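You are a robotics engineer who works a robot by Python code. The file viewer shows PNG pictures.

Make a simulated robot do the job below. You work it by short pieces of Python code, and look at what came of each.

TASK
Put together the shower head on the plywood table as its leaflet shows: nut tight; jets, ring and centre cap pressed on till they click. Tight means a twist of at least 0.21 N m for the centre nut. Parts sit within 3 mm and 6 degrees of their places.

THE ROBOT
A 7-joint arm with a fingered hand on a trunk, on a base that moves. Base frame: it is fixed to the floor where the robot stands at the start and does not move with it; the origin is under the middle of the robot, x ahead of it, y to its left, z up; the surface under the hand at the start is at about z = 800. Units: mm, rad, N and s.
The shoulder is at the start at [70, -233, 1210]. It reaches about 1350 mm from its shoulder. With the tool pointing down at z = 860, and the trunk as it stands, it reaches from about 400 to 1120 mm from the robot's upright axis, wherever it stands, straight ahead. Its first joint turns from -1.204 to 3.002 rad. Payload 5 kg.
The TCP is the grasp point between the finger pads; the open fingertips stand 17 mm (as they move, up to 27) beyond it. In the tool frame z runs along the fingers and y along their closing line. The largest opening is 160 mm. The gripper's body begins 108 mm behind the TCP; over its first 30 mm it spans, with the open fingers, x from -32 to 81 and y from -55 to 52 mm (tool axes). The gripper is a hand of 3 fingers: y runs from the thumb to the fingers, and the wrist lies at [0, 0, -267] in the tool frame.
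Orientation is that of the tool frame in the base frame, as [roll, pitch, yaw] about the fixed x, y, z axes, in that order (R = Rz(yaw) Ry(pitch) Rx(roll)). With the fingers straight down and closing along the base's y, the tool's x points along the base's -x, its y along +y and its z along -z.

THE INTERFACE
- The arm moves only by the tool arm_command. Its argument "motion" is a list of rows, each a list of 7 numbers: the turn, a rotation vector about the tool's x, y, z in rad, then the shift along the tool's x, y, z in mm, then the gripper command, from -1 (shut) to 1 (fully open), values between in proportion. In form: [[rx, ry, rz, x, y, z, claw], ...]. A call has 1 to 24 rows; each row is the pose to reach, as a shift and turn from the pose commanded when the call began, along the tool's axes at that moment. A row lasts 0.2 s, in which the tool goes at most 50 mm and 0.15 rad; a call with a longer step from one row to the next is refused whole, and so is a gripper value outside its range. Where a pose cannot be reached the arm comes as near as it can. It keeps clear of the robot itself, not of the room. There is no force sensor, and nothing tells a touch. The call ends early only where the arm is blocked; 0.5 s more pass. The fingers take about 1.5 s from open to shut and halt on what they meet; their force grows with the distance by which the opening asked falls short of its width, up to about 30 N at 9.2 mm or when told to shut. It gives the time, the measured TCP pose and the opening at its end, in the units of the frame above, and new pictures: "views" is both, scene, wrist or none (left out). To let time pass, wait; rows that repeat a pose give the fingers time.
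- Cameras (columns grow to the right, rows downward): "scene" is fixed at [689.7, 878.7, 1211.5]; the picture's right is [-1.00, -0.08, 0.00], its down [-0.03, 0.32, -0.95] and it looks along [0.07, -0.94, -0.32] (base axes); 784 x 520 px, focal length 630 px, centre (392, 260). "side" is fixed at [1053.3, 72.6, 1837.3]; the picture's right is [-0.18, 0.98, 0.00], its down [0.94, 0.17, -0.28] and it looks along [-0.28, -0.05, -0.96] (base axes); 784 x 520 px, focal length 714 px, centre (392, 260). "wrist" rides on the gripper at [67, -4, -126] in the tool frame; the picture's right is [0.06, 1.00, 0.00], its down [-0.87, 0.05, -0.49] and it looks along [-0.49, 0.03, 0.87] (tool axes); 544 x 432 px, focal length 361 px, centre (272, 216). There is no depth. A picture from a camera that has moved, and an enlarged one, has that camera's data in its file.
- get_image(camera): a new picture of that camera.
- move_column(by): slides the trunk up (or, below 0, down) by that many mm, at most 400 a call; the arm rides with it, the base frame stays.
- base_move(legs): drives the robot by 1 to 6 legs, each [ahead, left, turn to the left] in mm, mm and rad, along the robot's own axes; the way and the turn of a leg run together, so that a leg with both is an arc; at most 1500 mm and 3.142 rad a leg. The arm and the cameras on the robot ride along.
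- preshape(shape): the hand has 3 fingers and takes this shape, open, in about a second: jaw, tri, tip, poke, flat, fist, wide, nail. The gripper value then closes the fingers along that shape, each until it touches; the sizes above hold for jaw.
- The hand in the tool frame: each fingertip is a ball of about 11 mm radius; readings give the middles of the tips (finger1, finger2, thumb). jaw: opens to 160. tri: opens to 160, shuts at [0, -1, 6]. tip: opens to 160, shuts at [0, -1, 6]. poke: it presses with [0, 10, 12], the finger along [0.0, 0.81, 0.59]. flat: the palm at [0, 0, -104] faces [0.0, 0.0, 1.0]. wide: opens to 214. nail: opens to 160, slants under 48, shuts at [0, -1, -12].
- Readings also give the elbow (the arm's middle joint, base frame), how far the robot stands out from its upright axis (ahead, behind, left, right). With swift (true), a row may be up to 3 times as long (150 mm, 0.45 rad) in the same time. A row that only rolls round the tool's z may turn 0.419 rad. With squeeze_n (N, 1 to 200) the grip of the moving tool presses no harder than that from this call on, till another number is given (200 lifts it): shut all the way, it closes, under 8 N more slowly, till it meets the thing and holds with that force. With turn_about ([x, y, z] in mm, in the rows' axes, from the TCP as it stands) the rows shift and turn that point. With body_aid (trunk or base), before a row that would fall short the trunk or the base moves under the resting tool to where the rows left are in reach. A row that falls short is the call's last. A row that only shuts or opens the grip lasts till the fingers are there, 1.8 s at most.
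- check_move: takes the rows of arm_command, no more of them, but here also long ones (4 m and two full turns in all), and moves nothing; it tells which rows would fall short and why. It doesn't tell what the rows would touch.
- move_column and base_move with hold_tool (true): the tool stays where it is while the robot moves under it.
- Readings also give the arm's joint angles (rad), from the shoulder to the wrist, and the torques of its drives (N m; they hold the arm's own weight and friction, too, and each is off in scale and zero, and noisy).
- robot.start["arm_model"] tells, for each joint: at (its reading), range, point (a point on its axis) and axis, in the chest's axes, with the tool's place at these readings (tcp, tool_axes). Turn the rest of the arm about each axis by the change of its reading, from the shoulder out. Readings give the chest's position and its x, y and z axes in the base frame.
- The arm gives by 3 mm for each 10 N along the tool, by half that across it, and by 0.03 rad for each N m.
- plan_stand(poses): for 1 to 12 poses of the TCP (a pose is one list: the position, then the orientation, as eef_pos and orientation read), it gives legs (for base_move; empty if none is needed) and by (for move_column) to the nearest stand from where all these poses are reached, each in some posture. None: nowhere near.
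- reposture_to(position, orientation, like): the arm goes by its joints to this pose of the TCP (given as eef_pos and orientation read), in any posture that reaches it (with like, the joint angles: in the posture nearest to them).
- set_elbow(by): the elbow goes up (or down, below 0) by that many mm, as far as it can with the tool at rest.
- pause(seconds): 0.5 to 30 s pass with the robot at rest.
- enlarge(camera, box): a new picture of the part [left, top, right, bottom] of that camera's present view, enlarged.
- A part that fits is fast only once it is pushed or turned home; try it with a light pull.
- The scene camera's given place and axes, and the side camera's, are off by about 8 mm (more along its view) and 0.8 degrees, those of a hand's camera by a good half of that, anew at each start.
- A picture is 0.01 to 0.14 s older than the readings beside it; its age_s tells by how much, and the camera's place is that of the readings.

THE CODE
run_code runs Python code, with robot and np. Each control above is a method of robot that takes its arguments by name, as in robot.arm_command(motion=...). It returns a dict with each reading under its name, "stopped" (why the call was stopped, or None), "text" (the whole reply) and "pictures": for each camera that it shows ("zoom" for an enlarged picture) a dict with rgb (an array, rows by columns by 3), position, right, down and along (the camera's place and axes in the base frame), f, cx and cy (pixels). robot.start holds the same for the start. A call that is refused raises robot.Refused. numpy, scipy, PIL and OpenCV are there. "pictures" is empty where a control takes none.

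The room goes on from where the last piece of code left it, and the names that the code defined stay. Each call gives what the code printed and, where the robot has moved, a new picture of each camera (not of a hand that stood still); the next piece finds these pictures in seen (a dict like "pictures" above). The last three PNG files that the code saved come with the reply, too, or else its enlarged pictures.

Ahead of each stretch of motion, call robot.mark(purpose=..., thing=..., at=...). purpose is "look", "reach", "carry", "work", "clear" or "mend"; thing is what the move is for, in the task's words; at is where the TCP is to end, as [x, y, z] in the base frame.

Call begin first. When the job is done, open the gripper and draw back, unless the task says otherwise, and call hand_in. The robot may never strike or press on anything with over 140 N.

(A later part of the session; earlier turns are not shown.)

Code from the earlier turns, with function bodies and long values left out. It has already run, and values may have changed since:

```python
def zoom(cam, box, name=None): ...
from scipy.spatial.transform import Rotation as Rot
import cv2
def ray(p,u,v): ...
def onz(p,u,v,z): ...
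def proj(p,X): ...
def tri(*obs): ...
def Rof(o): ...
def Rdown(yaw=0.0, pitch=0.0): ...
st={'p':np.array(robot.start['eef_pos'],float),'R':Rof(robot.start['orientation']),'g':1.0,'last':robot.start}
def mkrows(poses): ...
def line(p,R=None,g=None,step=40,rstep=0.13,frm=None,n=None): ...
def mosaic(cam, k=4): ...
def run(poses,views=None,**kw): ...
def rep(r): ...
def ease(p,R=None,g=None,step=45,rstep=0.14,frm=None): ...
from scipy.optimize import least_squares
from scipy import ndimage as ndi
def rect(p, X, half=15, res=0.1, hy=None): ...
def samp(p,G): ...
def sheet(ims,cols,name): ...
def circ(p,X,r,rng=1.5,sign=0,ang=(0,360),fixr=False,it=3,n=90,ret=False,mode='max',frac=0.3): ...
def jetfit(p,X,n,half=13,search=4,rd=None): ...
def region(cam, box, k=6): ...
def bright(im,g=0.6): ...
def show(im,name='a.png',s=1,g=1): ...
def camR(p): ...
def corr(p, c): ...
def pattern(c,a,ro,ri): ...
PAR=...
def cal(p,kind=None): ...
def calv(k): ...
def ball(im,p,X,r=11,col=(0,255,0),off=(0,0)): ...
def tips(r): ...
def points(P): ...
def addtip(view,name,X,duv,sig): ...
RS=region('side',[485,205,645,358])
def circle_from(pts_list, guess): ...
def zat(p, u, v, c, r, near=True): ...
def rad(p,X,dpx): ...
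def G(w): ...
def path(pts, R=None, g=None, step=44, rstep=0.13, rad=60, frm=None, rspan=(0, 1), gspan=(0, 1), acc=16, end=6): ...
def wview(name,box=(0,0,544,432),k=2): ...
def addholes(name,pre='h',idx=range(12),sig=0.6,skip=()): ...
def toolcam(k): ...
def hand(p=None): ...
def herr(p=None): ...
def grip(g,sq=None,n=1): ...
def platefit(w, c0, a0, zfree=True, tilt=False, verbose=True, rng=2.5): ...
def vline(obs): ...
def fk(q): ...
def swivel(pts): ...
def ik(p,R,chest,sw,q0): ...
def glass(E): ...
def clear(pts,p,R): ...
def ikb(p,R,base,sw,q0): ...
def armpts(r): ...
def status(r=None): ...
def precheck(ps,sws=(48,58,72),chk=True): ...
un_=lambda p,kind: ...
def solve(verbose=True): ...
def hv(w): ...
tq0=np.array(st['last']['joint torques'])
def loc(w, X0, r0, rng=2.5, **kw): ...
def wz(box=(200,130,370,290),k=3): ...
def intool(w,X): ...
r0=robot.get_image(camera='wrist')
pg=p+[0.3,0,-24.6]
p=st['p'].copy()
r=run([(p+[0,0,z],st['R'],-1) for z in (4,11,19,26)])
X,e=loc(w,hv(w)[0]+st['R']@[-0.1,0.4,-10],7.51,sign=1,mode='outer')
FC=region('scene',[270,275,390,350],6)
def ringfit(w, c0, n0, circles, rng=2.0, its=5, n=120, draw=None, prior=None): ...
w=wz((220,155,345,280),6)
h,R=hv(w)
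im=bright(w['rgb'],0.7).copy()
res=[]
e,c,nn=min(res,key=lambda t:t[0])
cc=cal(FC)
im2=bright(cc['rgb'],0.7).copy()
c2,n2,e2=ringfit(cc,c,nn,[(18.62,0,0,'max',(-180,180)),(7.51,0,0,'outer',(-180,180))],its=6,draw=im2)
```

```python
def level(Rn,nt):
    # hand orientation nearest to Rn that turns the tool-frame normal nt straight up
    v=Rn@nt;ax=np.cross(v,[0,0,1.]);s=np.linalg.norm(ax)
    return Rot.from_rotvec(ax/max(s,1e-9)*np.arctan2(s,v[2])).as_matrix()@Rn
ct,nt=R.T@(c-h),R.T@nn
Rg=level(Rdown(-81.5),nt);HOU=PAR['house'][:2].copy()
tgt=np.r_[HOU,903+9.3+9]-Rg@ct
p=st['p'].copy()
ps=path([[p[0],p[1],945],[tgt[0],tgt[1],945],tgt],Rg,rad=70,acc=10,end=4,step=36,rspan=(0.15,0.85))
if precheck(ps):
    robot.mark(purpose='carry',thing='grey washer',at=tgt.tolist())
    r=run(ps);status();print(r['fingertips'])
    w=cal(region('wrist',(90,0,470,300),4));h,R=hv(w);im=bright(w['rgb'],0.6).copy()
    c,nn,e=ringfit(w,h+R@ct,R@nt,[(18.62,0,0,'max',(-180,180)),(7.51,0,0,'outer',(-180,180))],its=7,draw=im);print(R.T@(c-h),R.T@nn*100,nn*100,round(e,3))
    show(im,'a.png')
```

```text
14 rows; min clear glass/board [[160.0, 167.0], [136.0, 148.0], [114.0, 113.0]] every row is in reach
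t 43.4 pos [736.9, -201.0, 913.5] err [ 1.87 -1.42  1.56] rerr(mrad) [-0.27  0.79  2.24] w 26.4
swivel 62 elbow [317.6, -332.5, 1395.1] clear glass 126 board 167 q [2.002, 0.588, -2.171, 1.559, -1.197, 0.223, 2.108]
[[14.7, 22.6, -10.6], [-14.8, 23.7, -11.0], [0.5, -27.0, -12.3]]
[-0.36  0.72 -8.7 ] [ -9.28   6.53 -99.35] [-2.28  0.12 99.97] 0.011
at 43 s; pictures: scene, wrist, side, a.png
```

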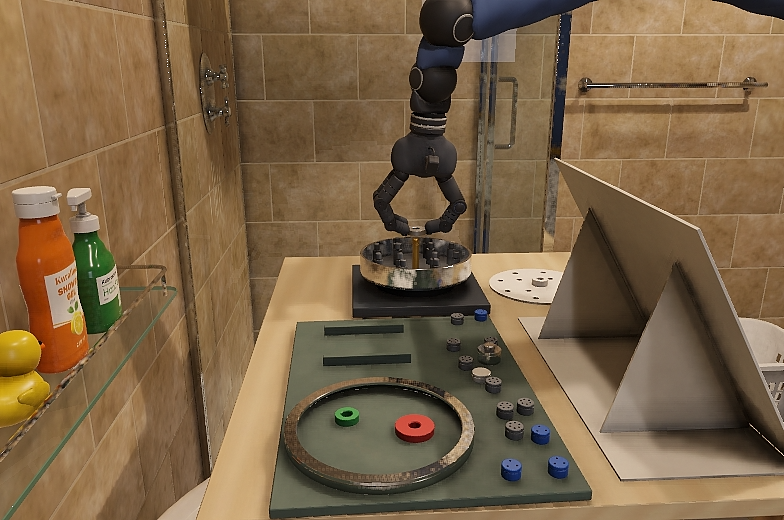

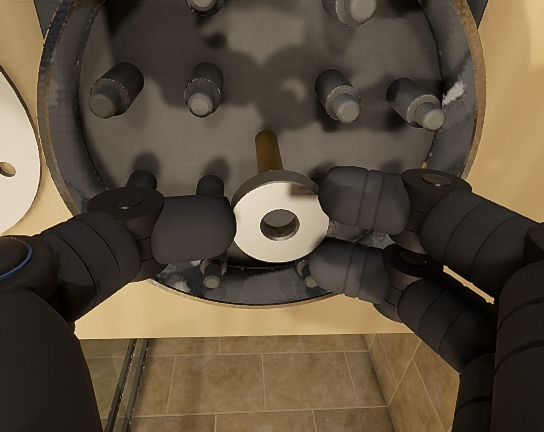

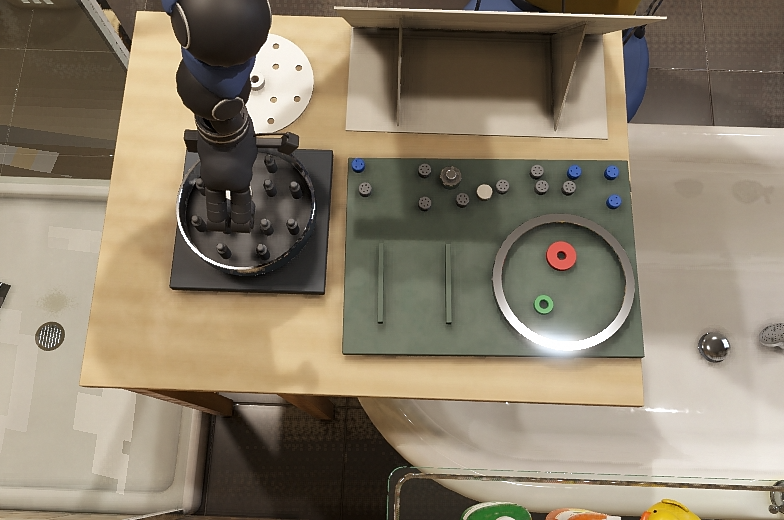

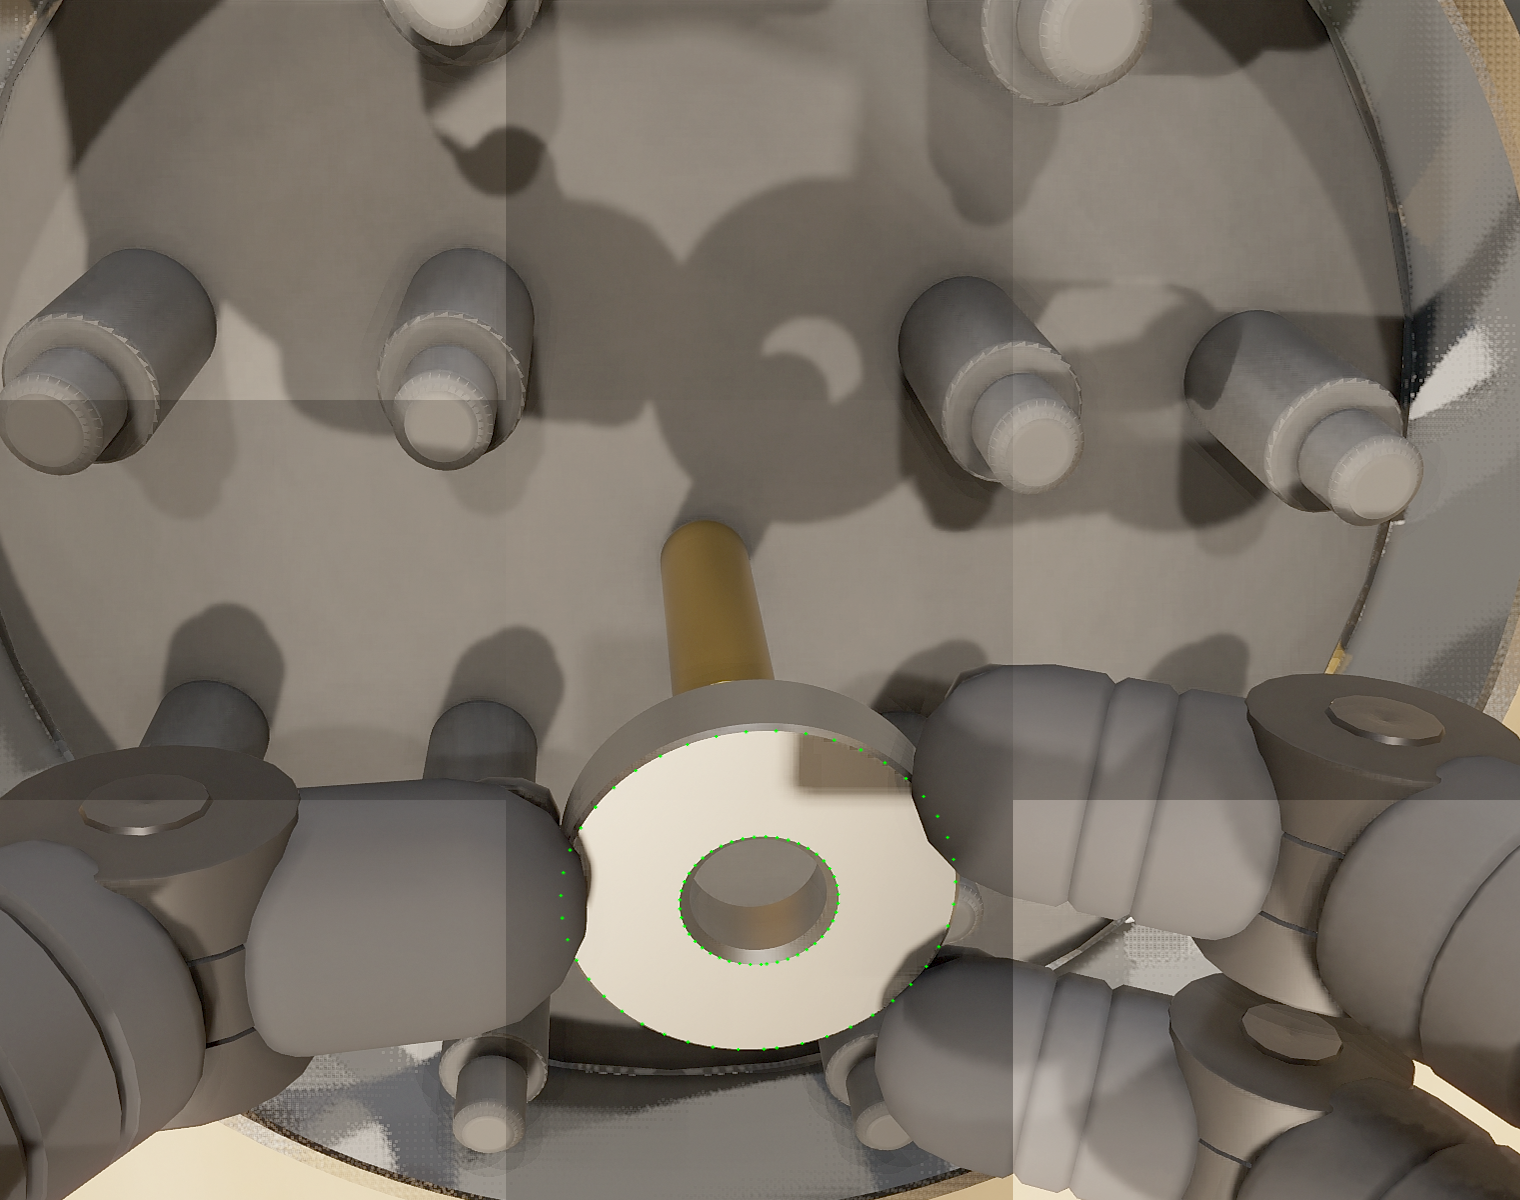

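```python
def region(cam,box,k=6):
    base=robot.get_image(camera=cam)['pictures'][cam]
    H,Wd=base['rgb'].shape[:2];tw,th=Wd/k,H/k
    l,t,r_,b=[int(round(x)) for x in box];l=max(l,0);t=max(t,0);r_=min(r_,Wd);b=min(b,H)
    nx=int(np.ceil((r_-l)/(tw-2)));ny=int(np.ceil((b-t)/(th-2)))
    ow,oh=(r_-l)*k,(b-t)*k
    out=np.zeros((oh,ow,3),np.uint8);ref=cv2.resize(base['rgb'][t:b,l:r_],(ow,oh)).astype('f4')
    d=dict(base);d['f']=base['f']*k;d['cx']=(base['cx']-l)*k;d['cy']=(base['cy']-t)*k
    for i in range(ny):
        for j in range(nx):
            x0,x1=j*ow//nx,(j+1)*ow//nx;y0,y1=i*oh//ny,(i+1)*oh//ny
            cx=np.clip(l+(x0+x1)/2/k,tw/2,Wd-tw/2);cy=np.clip(t+(y0+y1)/2/k,th/2,H-th/2)
            z=robot.enlarge(camera=cam,box=[float(cx-tw/2),float(cy-th/2),float(cx+tw/2),float(cy+th/2)])['pictures']['zoom']
            s=d['f']/z['f']
            M=np.array([[s,0,d['cx']-s*z['cx']+0.5*s-0.5],[0,s,d['cy']-s*z['cy']+0.5*s-0.5]])
            T=cv2.warpAffine(z['rgb'],M,(ow,oh),flags=cv2.INTER_CUBIC,borderMode=cv2.BORDER_REPLICATE)[y0:y1,x0:x1]
            if nx*ny>1:   # even out the tiles' exposure
                a=cv2.resize(T,None,fx=1/(2*k),fy=1/(2*k),interpolation=cv2.INTER_AREA).reshape(-1,3);b_=cv2.resize(ref[y0:y1,x0:x1],None,fx=1/(2*k),fy=1/(2*k),interpolation=cv2.INTER_AREA).reshape(-1,3)
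                T=T.astype('f4')
                for ch in range(3):
                    x=a[:,ch].astype(float)/255;A=np.stack([x,x*x],1);co=np.linalg.lstsq(np.vstack([A,[[0,1.5]]]),np.r_[b_[:,ch]/255,0],rcond=None)[0]
                    y=T[...,ch]/255;T[...,ch]=255*(co[0]*y+co[1]*y*y)
                T=np.clip(T,0,255)
            out[y0:y1,x0:x1]=T
    d['rgb']=out;d['cam']=cam
    return d
def cyl_edges(o,c,r,z0,z1,far=True,near=False,sides=True,base=False,ds=0.8):
    # outline of an upright cylinder seen from o: points and tangents
    c=np.asarray(c,float)[:2];v=o[:2]-c;D=np.linalg.norm(v);a0=np.arctan2(v[1],v[0]);al=np.arccos(min(r/D,1)) if D>r else 0.
    P,T=[],[]
    def arc(z,t0,t1):
        th=np.linspace(t0,t1,max(3,int(abs(t1-t0)*r/ds)))
        P.append(np.stack([c[0]+r*np.cos(th),c[1]+r*np.sin(th),np.full_like(th,z)],1));T.append(np.stack([-np.sin(th),np.cos(th),0*th],1))
    if far: arc(z1,a0+al,a0+2*np.pi-al)
    if near: arc(z1,a0-al,a0+al)
    if base and al>0.3: arc(z0,a0-al,a0+al)
    if sides and al>0.3:
        zz=np.arange(z0,z1,ds/max(0.15,D/np.hypot(D,o[2]-z1)))
        for s in (-1,1):
            P.append(np.stack([np.full_like(zz,c[0]+r*np.cos(a0+s*al)),np.full_like(zz,c[1]+r*np.sin(a0+s*al)),zz],1));T.append(np.tile([0,0,1.],(len(zz),1)))
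    return (np.vstack(P),np.vstack(T)) if P else (np.zeros((0,3)),np.zeros((0,3)))
def fingermask(w,r,held=0):
    # pixels hidden by the fingers (and a held part of that radius)
    h,R=hv(w);m=np.zeros(w['rgb'].shape[:2],np.uint8)
    sp=[]
    for t_ in np.array(r['fingertips']):
        s=np.sign(t_[1]);k1=t_+([0,s*25,-8] if t_[2]<-4 else [0,s*22,-17]);k2=np.array([t_[0],s*(abs(t_[1])*0.5+58),-55]);k3=np.array([t_[0],s*45,-105])
        for a,b,r0,r1 in ((t_,k1,12.5,17),(k1,k2,16,19),(k2,k3,19,19)):
            sp+=[(a+(b-a)*t,r0+(r1-r0)*t) for t in np.linspace(0,1,7)]
    if held: sp.append((np.array(held[0]),held[1]))
    for X,r_ in sp:
        X=h+R@X;o=w['position'];d=X-o;L=np.linalg.norm(d);d/=L
        a=np.cross(d,[0.3,0.5,0.8]);a/=np.linalg.norm(a);b=np.cross(d,a);th=np.linspace(0,2*np.pi,24)
        Q=X+r_*(np.cos(th)[:,None]*a+np.sin(th)[:,None]*b)
        if ((Q-o)@w['along']).min()>3: cv2.fillConvexPoly(m,np.clip(proj(w,Q),-2e4,2e4).astype(np.int32),1)
    return m
def edgefit(w,P,T,mask=None,rng=3.0,cen=None,yaw=False,zsig=None,draw=None,its=6):
    # shift (and yaw about cen) of a set of edge points that best fits the picture
    H,Wd=w['rgb'].shape[:2];Lg=np.log(w['rgb'].astype('f4')+15);cen=P.mean(0) if cen is None else np.asarray(cen,float)
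    def mv(x): return (P-cen)@Rot.from_rotvec([0,0,x[3]/100]).as_matrix().T+cen+x[:3]
    x=np.zeros(4);sc=w['f']/np.median((P-w['position'])@w['along'])
    def prof(x,rng):
        Q=mv(x);uv=proj(w,Q);t=proj(w,Q+0.1*T)-uv;n=np.stack([-t[:,1],t[:,0]],1);n/=np.linalg.norm(n,axis=1)[:,None]+1e-12
        ok=(uv[:,0]>4)&(uv[:,0]<Wd-4)&(uv[:,1]>4)&(uv[:,1]<H-4)
        if mask is not None: ok[ok]&=mask[uv[ok,1].astype(int),uv[ok,0].astype(int)]==0
        s=np.arange(-rng*sc-3,rng*sc+3,0.5);Gp=uv[ok,None,:]+n[ok,None,:]*s[None,:,None]-0.5
        I=cv2.remap(Lg,Gp[...,0].astype('f4'),Gp[...,1].astype('f4'),cv2.INTER_LINEAR,borderMode=cv2.BORDER_REPLICATE)
        return ok,uv[ok],n[ok],s,np.linalg.norm(ndi.gaussian_filter1d(I,2.2,axis=1,order=1,mode='nearest'),axis=-1)
    # coarse search over the shift
    ok,uv,n,s,g=prof(x,rng*2);gs=ndi.gaussian_filter1d(np.minimum(g,np.percentile(g,97)),0.2*sc/0.5,axis=1)
    Jm=np.stack([((proj(w,P[ok]+e)-uv)*n).sum(1) for e in np.eye(3)],1)
    gr=np.arange(-rng,rng+.01,0.25);cand=np.array(np.meshgrid(gr,gr,gr[::2] if zsig is None else [0.])).reshape(3,-1).T
    idx=np.clip(np.round((cand@Jm.T-s[0])/0.5).astype(int),0,len(s)-1)
    x[:3]=cand[gs[np.arange(len(gs))[None,:],idx].sum(1).argmax()]
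    for rg in (0.6,0.45,0.35,0.3)[:its]:
        ok,uv,n,s,g=prof(x,rg);j=g.argmax(1);m=g.max(1);E=uv+n*s[j][:,None];wt=np.clip(m/np.median(m),0,1.3)*((j>1)&(j<len(s)-2))
        f=lambda y:np.r_[wt*((proj(w,mv(y)[ok])-E)*n).sum(1)/sc,y[3]*(0.01 if yaw else 100),y[2]*(0.001 if zsig is None else 0.3/zsig)]
        o=least_squares(f,x,loss='cauchy',f_scale=0.08);x=o.x
    if draw is not None:
        for u in proj(w,mv(x)[ok])-0.5: cv2.circle(draw,tuple(np.round(u*16).astype(int)),16,(0,255,0),-1,cv2.LINE_AA,4)
    return x,float(np.median(abs(o.fun[:-2][wt>0]))),int((wt>0).sum())
ZP=PAR['house'][2]
def house_edges(o,stud=(850,893),posts=True):
    E=[]
    for X in pattern(PAR['house'][:3],PAR['house'][3],*PAR['rad']):
        E.append(cyl_edges(o,X,5.0,ZP-10,ZP-1.4))
        if posts: E.append(cyl_edges(o,X,7.5,ZP-38,ZP-13,far=False))
    if stud: E.append(cyl_edges(o,PAR['house'],6.0,*stud,far=False))
    return np.vstack([e[0] for e in E]),np.vstack([e[1] for e in E])
w=cal(region('wrist',(70,0,470,300),4));h,R=hv(w);im=bright(w['rgb'],0.6).copy()
c,nn,e=ringfit(w,c,nn,[(18.62,0,0,'max',(-180,180)),(7.51,0,0,'outer',(-180,180))],its=4,rng=1,draw=im);ct,nt=R.T@(c-h),R.T@nn
mk=fingermask(w,st['last'],(ct+[0,0,4],21))
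x,e,n_=edgefit(w,*house_edges(w['position']),mask=mk,cen=PAR['house'][:3],yaw=True,draw=im);print(x,e,n_)
print('hand true',h-x[:3],'off cmd',h-x[:3]-st['p'],'washer bottom centre - stud top',c-9.3*nn-x[:3]-np.r_[HOU,PAR['studz']])
im[mk>0]=im[mk>0]*0.8;show(im,'a.png')
FC=cal(region('scene',[370,200,465,275],6));show(FC,'b.png',2,0.6)
```

```text
[ 1.29 -0.05  1.06 -0.24] 0.08388661483062285 392
hand true [ 736.31 -200.99  912.31] off cmd [ 1.28 -1.41  0.37] washer bottom centre - stud top [ 1.1  -1.85  8.67]
at 43 s; pictures: a.png, b.png
```

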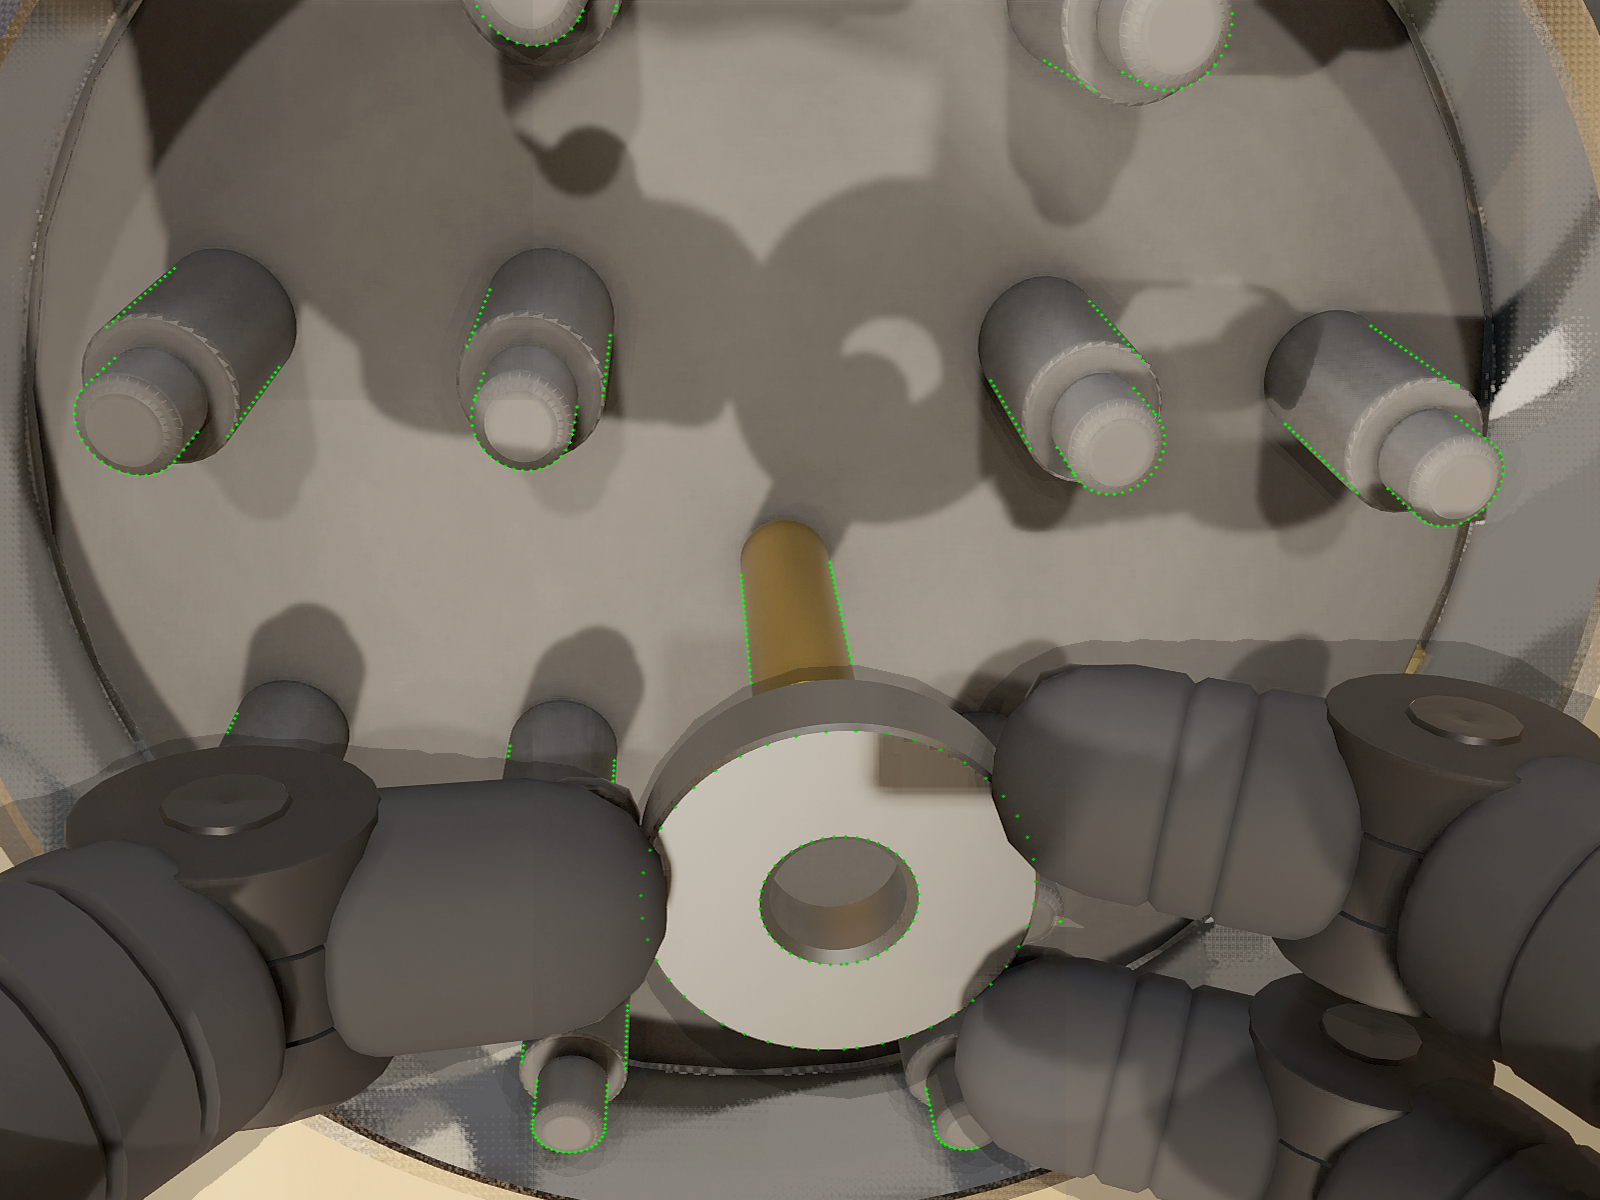

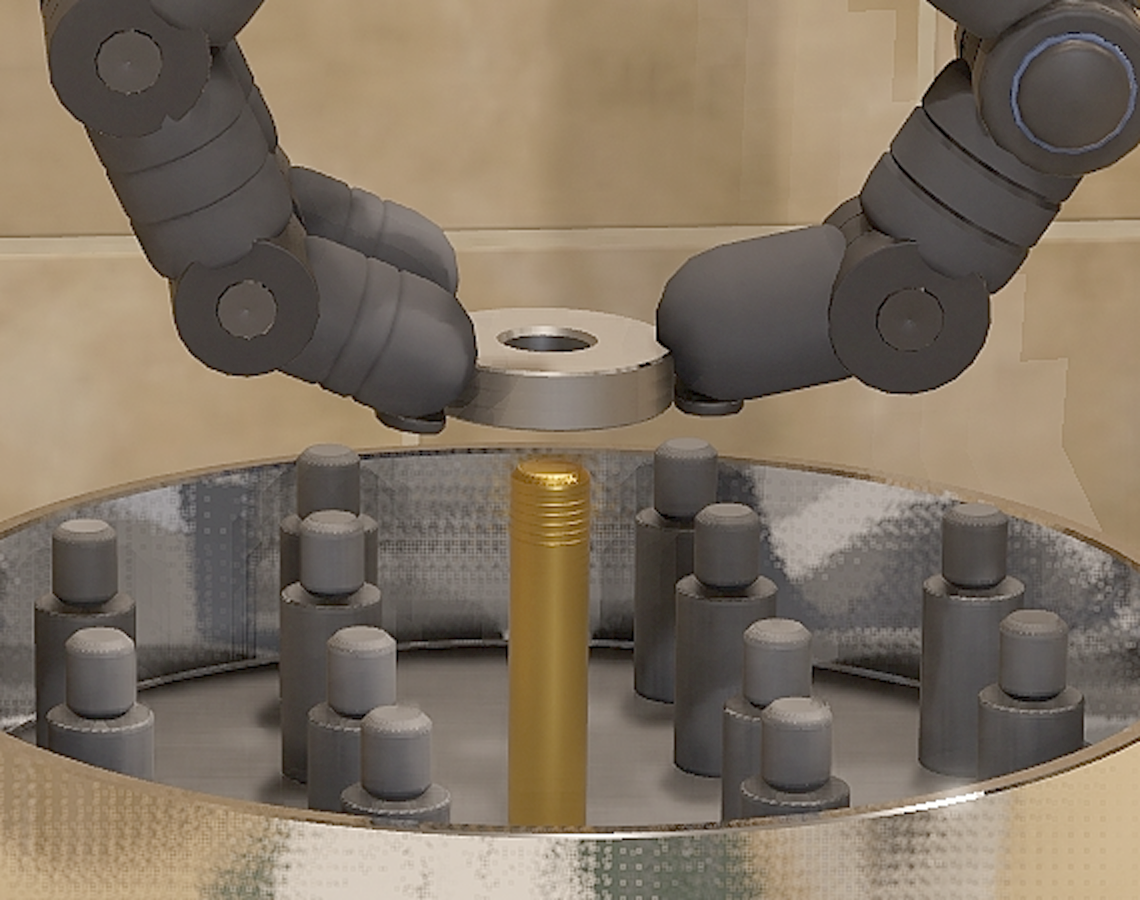

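```python
WASH={'grey':18.62,'green':13.55,'red':21.6}
def meas_washer(name,ct,nt,stud=(850,893),rng=1.5,pic=True):
    w=cal(region('wrist',(70,0,470,300),4));h,R=hv(w);im=bright(w['rgb'],0.6).copy()
    c,nn,e=ringfit(w,h+R@ct,R@nt,[(WASH[name],0,0,'max',(-180,180)),(7.51,0,0,'outer',(-180,180))],its=7,rng=rng,draw=im);ct,nt=R.T@(c-h),R.T@nn
    mk=fingermask(w,st['last'],(ct+[0,0,4],WASH[name]+2.5))
    x,e2,n_=edgefit(w,*house_edges(w['position'],stud),mask=mk,cen=PAR['house'][:3],yaw=True,draw=im)
    d=c-9.3*nn-x[:3]-np.r_[HOU,PAR['studz']]
    print('in tool',ct,nt*100,'fit %.3f %.3f %d'%(e,e2,n_),'| normal',nn*100,'| hand off cmd',h-x[:3]-st['p'],'yaw',x[3].round(2),'| bottom centre - stud top',d)
    if pic: show(im,'a.png',0.6)
    return ct,nt,nn,d
def align(ct,nt,nn,d,dz,th=9.3):
    # commanded pose that levels the part and puts its bottom centre dz over the target
    ax=np.cross(nn,[0,0,1.]);Q=Rot.from_rotvec(ax).as_matrix()
    b=st['R']@(ct-th*nt)
    return st['p']+b-Q@b-d+[0,0,dz],Q@st['R']
d=c-9.3*nn-x[:3]-np.r_[HOU,PAR['studz']]
p1,R1=align(ct,nt,nn,d,1.0)
robot.mark(purpose='carry',thing='grey washer',at=(p1-[0,0,14]).tolist())
r=run(line(p1,R1,n=2))
ct,nt,nn,d=meas_washer('grey',ct,nt)
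```

```text
t 44.3 pos [735.4, -198.7, 904.7] err [ 1.46 -0.97  0.44] rerr(mrad) [ 1.74 -6.08  2.79] w 26.4
in tool [-0.31  0.71 -8.77] [ -9.54   6.45 -99.33] fit 0.013 0.090 400 | normal [ -0.49  -0.25 100.  ] | hand off cmd [ 1.14 -1.91 -0.45] yaw -0.23 | bottom centre - stud top [-0.16 -0.4   0.25]
at 44 s; pictures: scene, wrist, side, a.png
```

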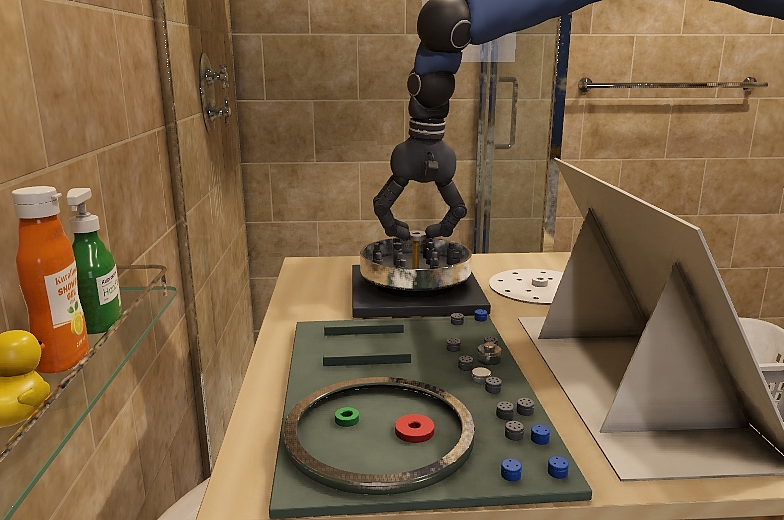

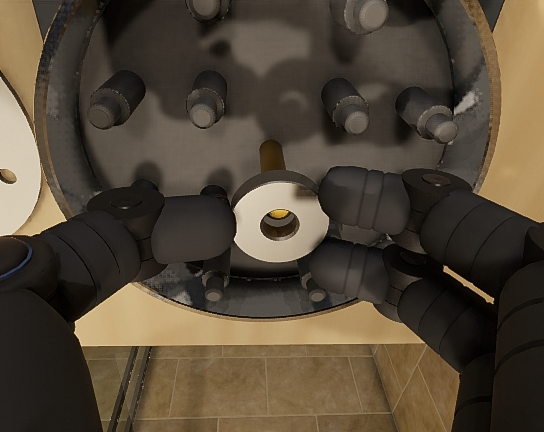

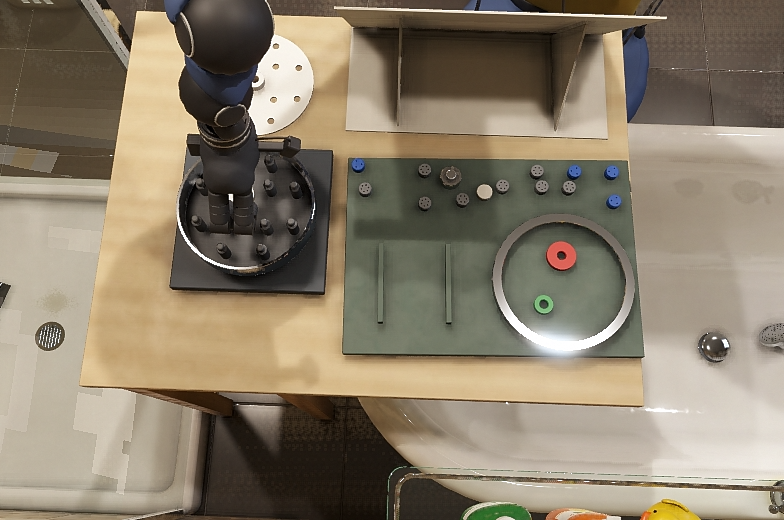

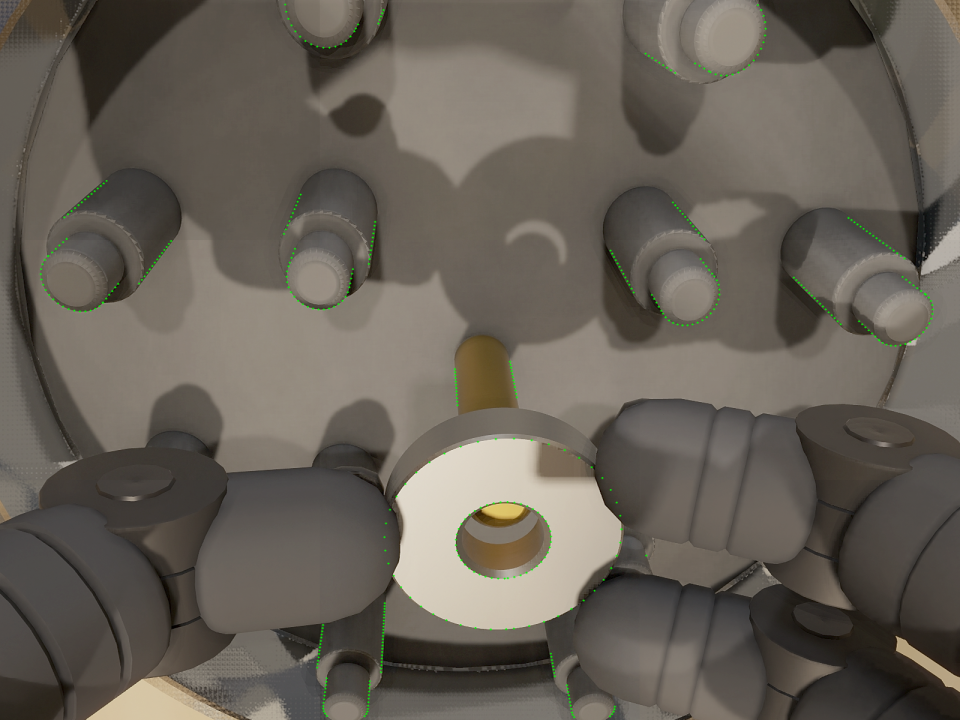

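```python
p1=st['p']-d+[0,0,-13]
r=run(line(p1,n=3));print(r['fingertips'])
FC=cal(region('scene',[370,200,465,275],6));show(FC,'a.png',1.5,0.6)
```

```text
t 45.1 pos [735.8, -198.3, 892.5] err [ 1.7  -0.97  1.49] rerr(mrad) [ 1.74 -6.08  2.79] w 26.4
[[14.7, 22.6, -10.6], [-14.8, 23.7, -11.0], [0.5, -27.0, -12.3]]
at 45 s; pictures: scene, wrist, side, a.png
```

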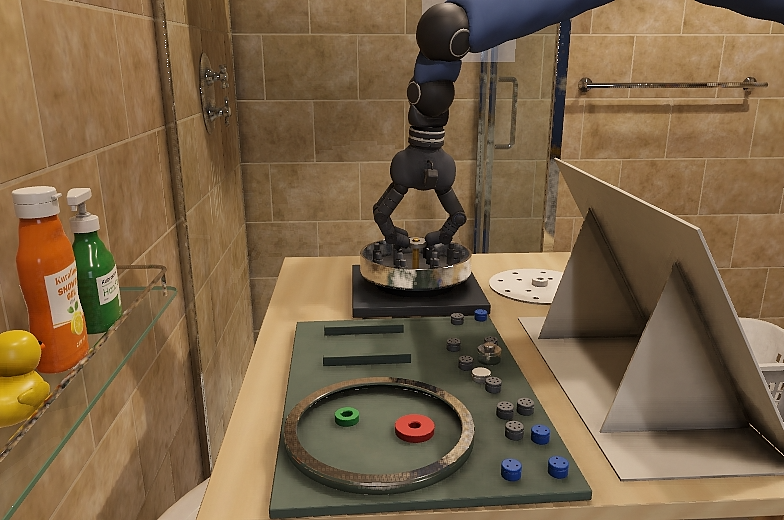

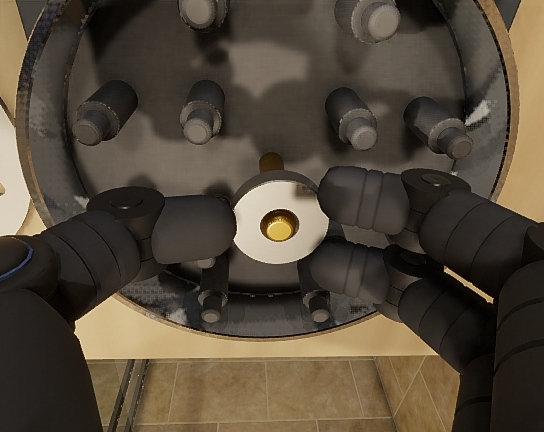

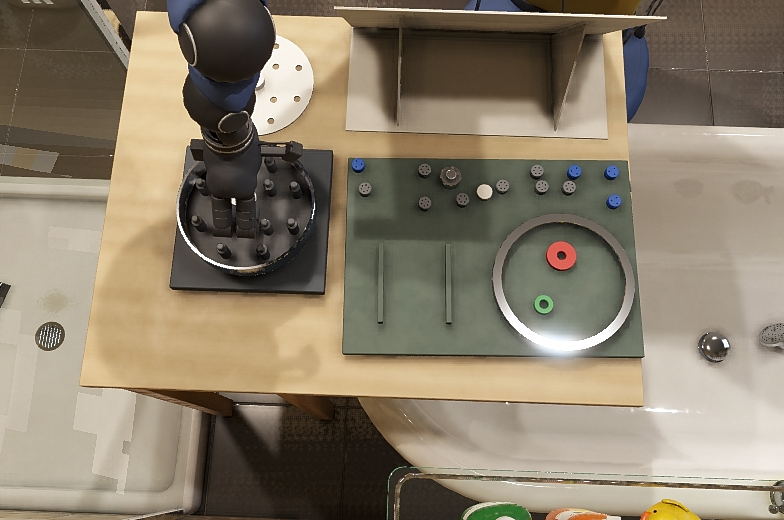

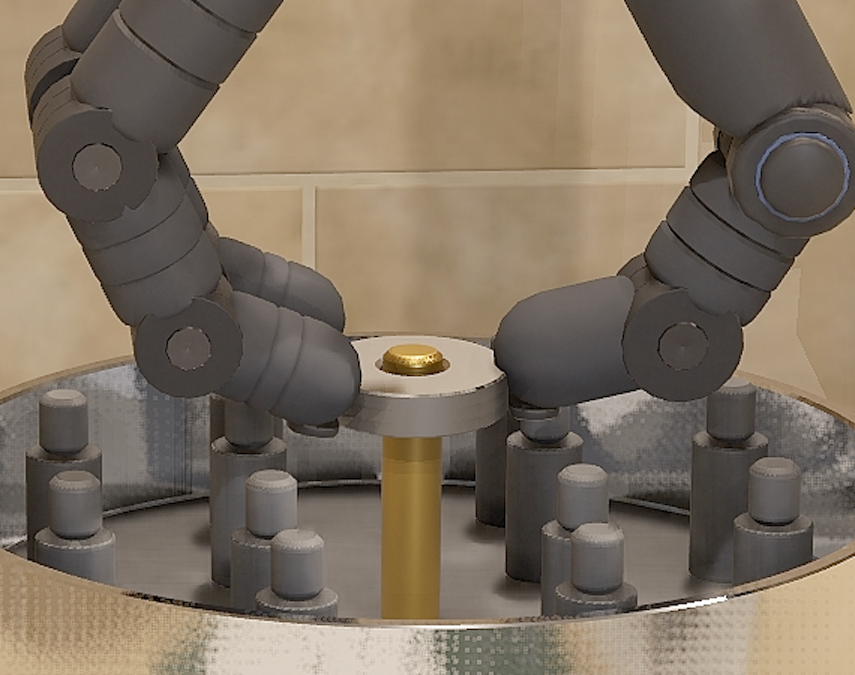

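```python
def fspheres(w_,shape='nail'):
    S_=[]
    for x,s,r0,dy in ((15,1,10.2,10.3),(-15,1,10.2,10.3),(0,-1,11.2,11)):
        y=s*(w_/2+dy)
        if shape=='nail': t_=np.array([x,y,-12.4]);k1=t_+[0,s*(26.5 if s>0 else 23.5),-9];k2=k1+[0,s*22,-37]
        else: t_=np.array([x,y,5.6]);k1=t_+[0,s*21,-18];k2=k1+[0,s*22,-37]
        for t in np.linspace(0,1,4): S_.append([*(t_+(k1-t_)*t),r0+0.6*t])
        for dx in (-4,4): S_.append([*(k1+[dx,0,0]),r0+0.8])
        for t in np.linspace(0.3,1,4): S_.append([*(k1+(k2-k1)*t),r0+2.5])
        S_.append([*(t_+[0,0,7]),5])
    return np.array(S_)
def gap(p,R,w_,obst,shape='nail',ring=None):
    S_=fspheres(w_,shape);X=p+S_[:,:3]@R.T;g=[99.]
    for c,r_,zt in obst:
        g.append((np.hypot(np.maximum(np.linalg.norm(X[:,:2]-np.asarray(c)[:2],axis=1)-r_,0),np.maximum(X[:,2]-zt,0))-S_[:,3]).min())
    if ring is not None:
        c,r0,r1,zt=ring;d=np.linalg.norm(X[:,:2]-c,axis=1)
        g.append((np.hypot(np.maximum(np.maximum(r0-d,d-r1),0),np.maximum(X[:,2]-zt,0))-S_[:,3]).min())
    return min(g)
rS_=corr(RS,PAR['side']);cr=circ(rS_,[751.5,276,825.6],103.8,2.5,n=180);print(cr,circ(rS_,cr[0],90.6,2,n=180))
RING=(cr[0][:2],90,104.5,825.6)
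for nm,w_,ob in (('green',34,[(PAR['red'],22,820.7)]),('red',47,[])):
    print(nm,[(y,round(gap(np.r_[PAR[nm][:2],809.8]-Rdown(y)@[0,2,0],Rdown(y),w_,ob,ring=RING),1)) for y in range(-110,251,15)])
```

```text
(array([751.54, 277.09, 825.6 ]), np.float64(104.14953250295451), 0.06970728990011565) (array([751.95, 276.71, 825.6 ]), np.float64(91.24814256105783), 0.0932655049284179)
green [(-110, np.float64(-8.0)), (-95, np.float64(-8.0)), (-80, np.float64(-8.0)), (-65, np.float64(-6.9)), (-50, np.float64(-5.4)), (-35, np.float64(-4.0)), (-20, np.float64(0.2)), (-5, np.float64(-5.4)), (10, np.float64(-6.4)), (25, np.float64(-8.2)), (40, np.float64(-9.0)), (55, np.float64(-9.0)), (70, np.float64(-9.0)), (85, np.float64(-9.0)), (100, np.float64(-7.2)), (115, np.float64(-6.4)), (130, np.float64(-3.8)), (145, np.float64(-0.3)), (160, np.float64(-5.1)), (175, np.float64(-5.4)), (190, np.float64(-7.7)), (205, np.float64(-8.0)), (220, np.float64(-8.0)), (235, np.float64(-8.0)), (250, np.float64(-8.0))]
red [(-110, np.float64(-8.7)), (-95, np.float64(-9.0)), (-80, np.float64(-9.0)), (-65, np.float64(-9.0)), (-50, np.float64(-8.5)), (-35, np.float64(-6.4)), (-20, np.float64(-6.1)), (-5, np.float64(-1.8)), (10, np.float64(-1.9)), (25, np.float64(-5.4)), (40, np.float64(-5.4)), (55, np.float64(-7.6)), (70, np.float64(-8.0)), (85, np.float64(-8.0)), (100, np.float64(-8.0)), (115, np.float64(-8.0)), (130, np.float64(-8.0)), (145, np.float64(-7.5)), (160, np.float64(-5.4)), (175, np.float64(-5.3)), (190, np.float64(-1.4)), (205, np.float64(-2.4)), (220, np.float64(-6.2)), (235, np.float64(-6.4)), (250, np.float64(-8.7))]
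at 45 s; pictures: none, as the robot has not moved
```

```python
RING=(np.array([751.7,276.9]),90.6,104.5,825.6)
def search(X,r_,ztop,z,ob,ws,yaws,ring=None,shape='nail',self_gap=1.3):
    out=[]
    for y in yaws:
        R=Rdown(y);best=None
        for w_ in ws:
            for dx in (-2,0,2):
                for dy in np.arange(-6,3,1.):
                    p=np.r_[X[:2],z]+R@[dx,dy,0]
                    if gap(p,R,w_,[(X,r_,ztop+20)],shape)<self_gap: continue
                    g=gap(p,R,w_,ob,shape,ring)
                    if best is None or g>best[0]+0.05: best=(round(float(g),1),y,w_,dx,float(dy))
        if best: out.append(best)
    return sorted(out,reverse=True)
print(search(PAR['green'],14,820.7,809.8,[(PAR['red'],22,820.7)],(25,27,29,31),list(range(-50,10,3))+list(range(130,170,3)),RING)[:10])
print(search(PAR['red'],22,820.7,809.8,[],(41,43,45,47),list(range(-30,30,3))+list(range(170,220,3)),RING)[:10])
```

```text
[(4.6, 142, 29, -2, -2.0), (4.6, -20, 29, 2, -1.0), (4.2, -23, 29, 2, -2.0), (4.1, 139, 29, -2, -1.0), (3.1, 145, 29, -2, -2.0), (3.1, -17, 29, 2, -1.0), (2.7, 136, 29, -2, -1.0), (2.7, -26, 29, 2, -2.0), (1.8, -14, 29, 2, -1.0), (1.7, 148, 29, -2, -2.0)]
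[(3.7, 197, 45, 2, -1.0), (3.5, 0, 45, -2, -1.0), (2.7, 3, 45, -2, -1.0), (2.5, 200, 45, 2, -1.0), (2.2, 194, 45, 2, -1.0), (2.1, -3, 45, -2, -1.0), (1.2, 6, 45, -2, -1.0), (1.1, 203, 45, 2, -1.0), (0.8, 191, 45, 2, -1.0), (0.7, -6, 45, -2, -1.0)]
at 45 s; pictures: none, as the robot has not moved
```

```python
robot.mark(purpose='clear',thing='grey washer',at=(st['p']+[0,0,40]).tolist())
r=grip(G(45))
Rg=Rdown(-21);tg=np.r_[PAR['green'][:2],842]+Rg@[2,-1.3,0]
p=st['p'].copy()
ps=path([[p[0],p[1],945],[tg[0],tg[1],925],tg],Rg,G(29),rad=80,acc=14,end=5,rspan=(0.1,0.85),gspan=(0.3,0.8))
if precheck(ps):
    robot.mark(purpose='reach',thing='green washer',at=[tg[0],tg[1],810])
    r=run(ps);status();print(r['fingertips'])
    w=wz((190,90,370,270),4);h,R=hv(w)
    X,e=loc(w,PAR['green'],13.55,3.5,sign=-1);X2,e2=loc(w,X,7.51,1.5,sign=1,mode='outer');print(X,e,X2,e2,'in tool',intool(w,X),'cmd-based',st['R'].T@(PAR['green']-st['p']))
    sheet([bright(region('side',[180,150,310,260])['rgb'],0.6),bright(w['rgb'],0.7)],2,'a.png')
```

```text
t 46.2 pos [736.1, -197.4, 892.7] err [ 2.   -0.07  1.69] rerr(mrad) [ 1.74 -6.08  2.79] w 46.6
16 rows; min clear glass/board [[160.0, 160.0], [136.0, 160.0], [113.0, 122.0]] every row is in reach
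t 49.8 pos [788.2, 254.0, 841.4] err [-1.13  0.72 -0.6 ] rerr(mrad) [-0.52 -3.01 -0.07] w 29.4
swivel 53 elbow [487.3, -16.5, 1364.8] clear glass 387 board 177 q [1.885, -0.044, -2.129, 1.337, -1.077, 0.424, 1.522]
[[15.8, 25.3, -10.8], [-15.4, 25.0, -12.4], [0.6, -27.2, -12.4]]
[790.08 254.67 825.34] 0.08750197015307126 [792.27 254.09 821.28] 0.03143974957696649 in tool [-0.18  0.25 15.79] cmd-based [-2.    1.3  21.27]
at 50 s; pictures: scene, wrist, side, a.png
```

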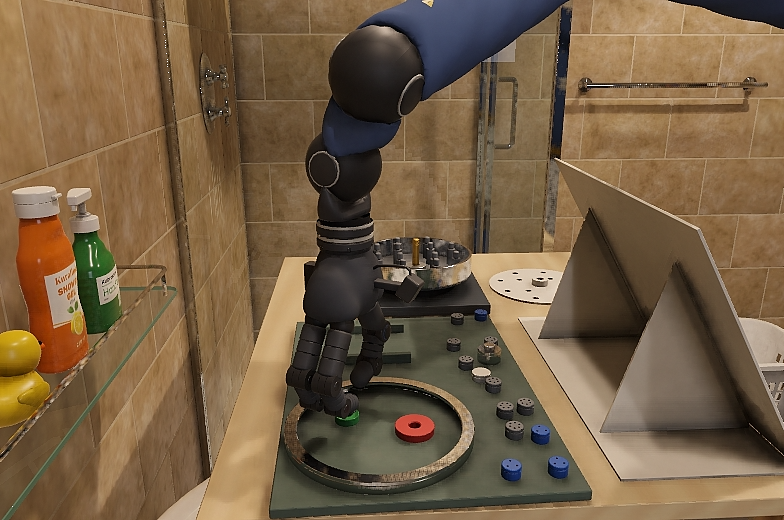

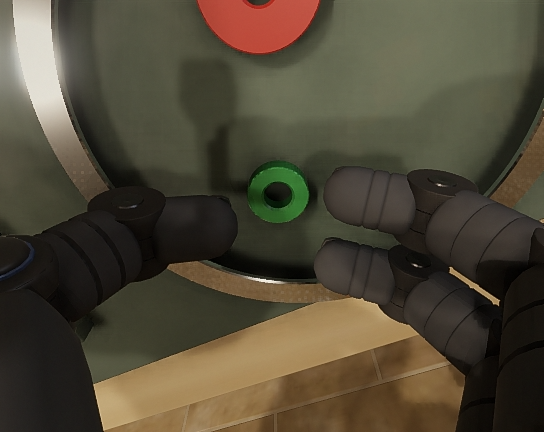

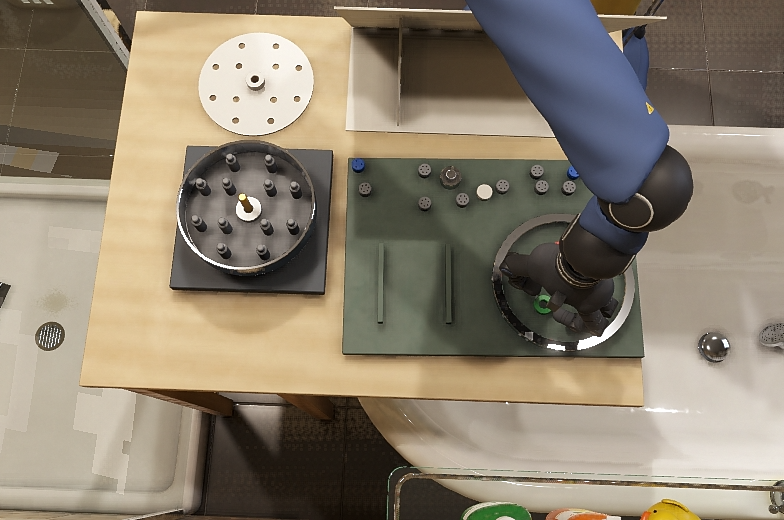

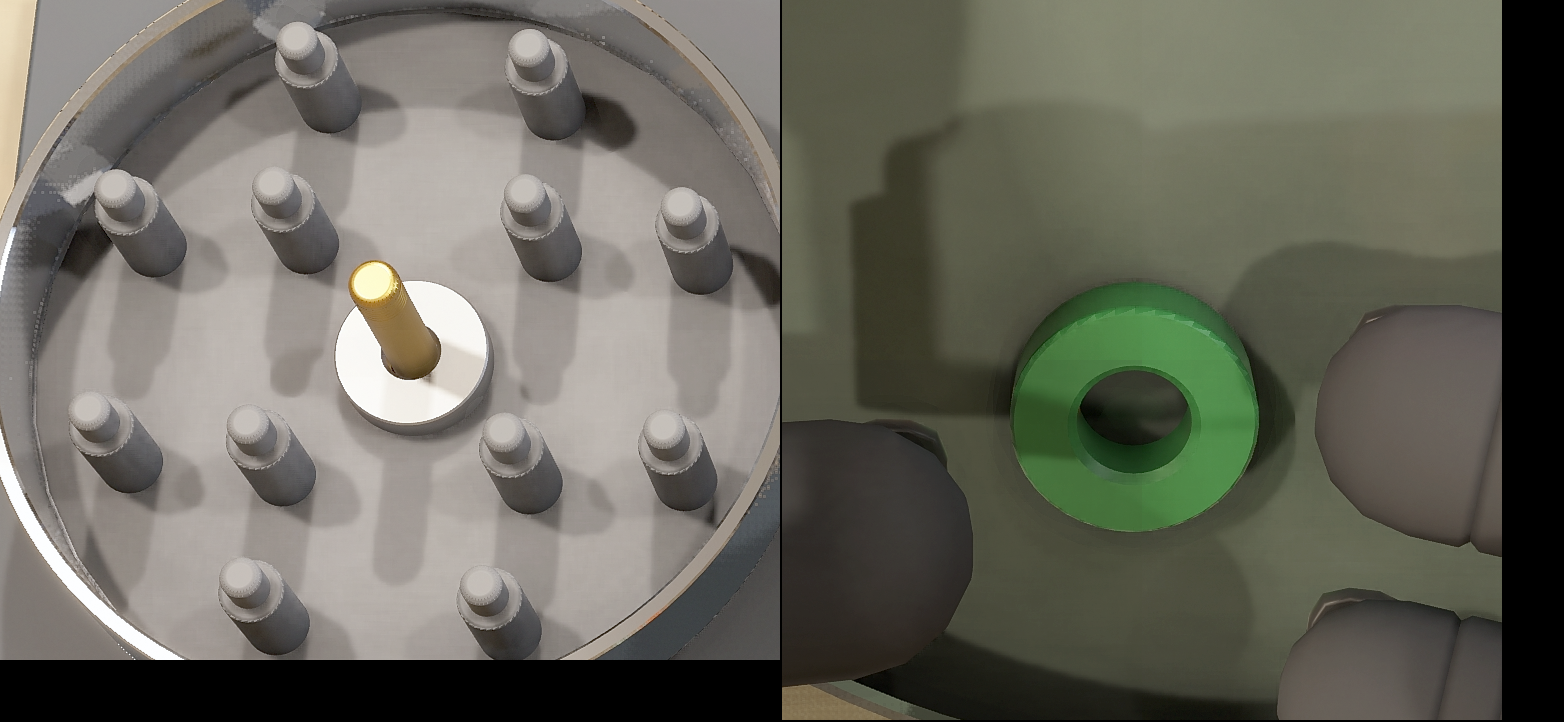

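```python
def tq(): return np.array(st['last']['joint torques'])
d=intool(w,X2);print(d);tq0=tq()
p=st['p']+st['R']@(d-[-0.5,1.8,-12.3])
r=run(path([p],acc=12,end=3));print(r['fingertips'],tq()-tq0)
w=wz();X,e=loc(w,hv(w)[0]+st['R']@[-0.5,1.8,-11.3],7.51,2,sign=1,mode='outer');print('washer in tool',intool(w,X),e)
r=grip(-1,9);print(r['fingertips'],tq()-tq0)
w=wz((220,155,345,280),4);X,e=loc(w,hv(w)[0]+st['R']@[-0.5,1.8,-11.3],7.51,2,sign=1,mode='outer');print('washer in tool',intool(w,X),e)
show(w,'a.png',1,0.6)
```

```text
[-2.42  0.49 19.85]
t 50.9 pos [789.8, 252.9, 810.4] err [-0.85  1.53  0.55] rerr(mrad) [ 2.06 -1.86 -0.07] w 29.8
[[14.9, 25.4, -11.3], [-15.4, 25.0, -12.4], [0.6, -27.2, -12.4]] [-1.56  1.48 -3.57  1.55 -0.52 -0.27  0.08]
washer in tool [  0.31   1.86 -10.99] 0.03759673084413384
t 52.0 pos [791.0, 251.8, 810.4] err [0.35 0.43 0.55] rerr(mrad) [ 2.06 -1.86 -0.07] w 20.2
[[15.0, 19.7, -13.5], [-15.0, 19.4, -13.3], [-0.3, -22.7, -13.9]] [-0.46  0.74 -0.33  0.63 -0.07  0.02  0.19]
washer in tool [  0.32   1.71 -11.73] 0.004890624193948145
at 52 s; pictures: scene, wrist, side, a.png
```

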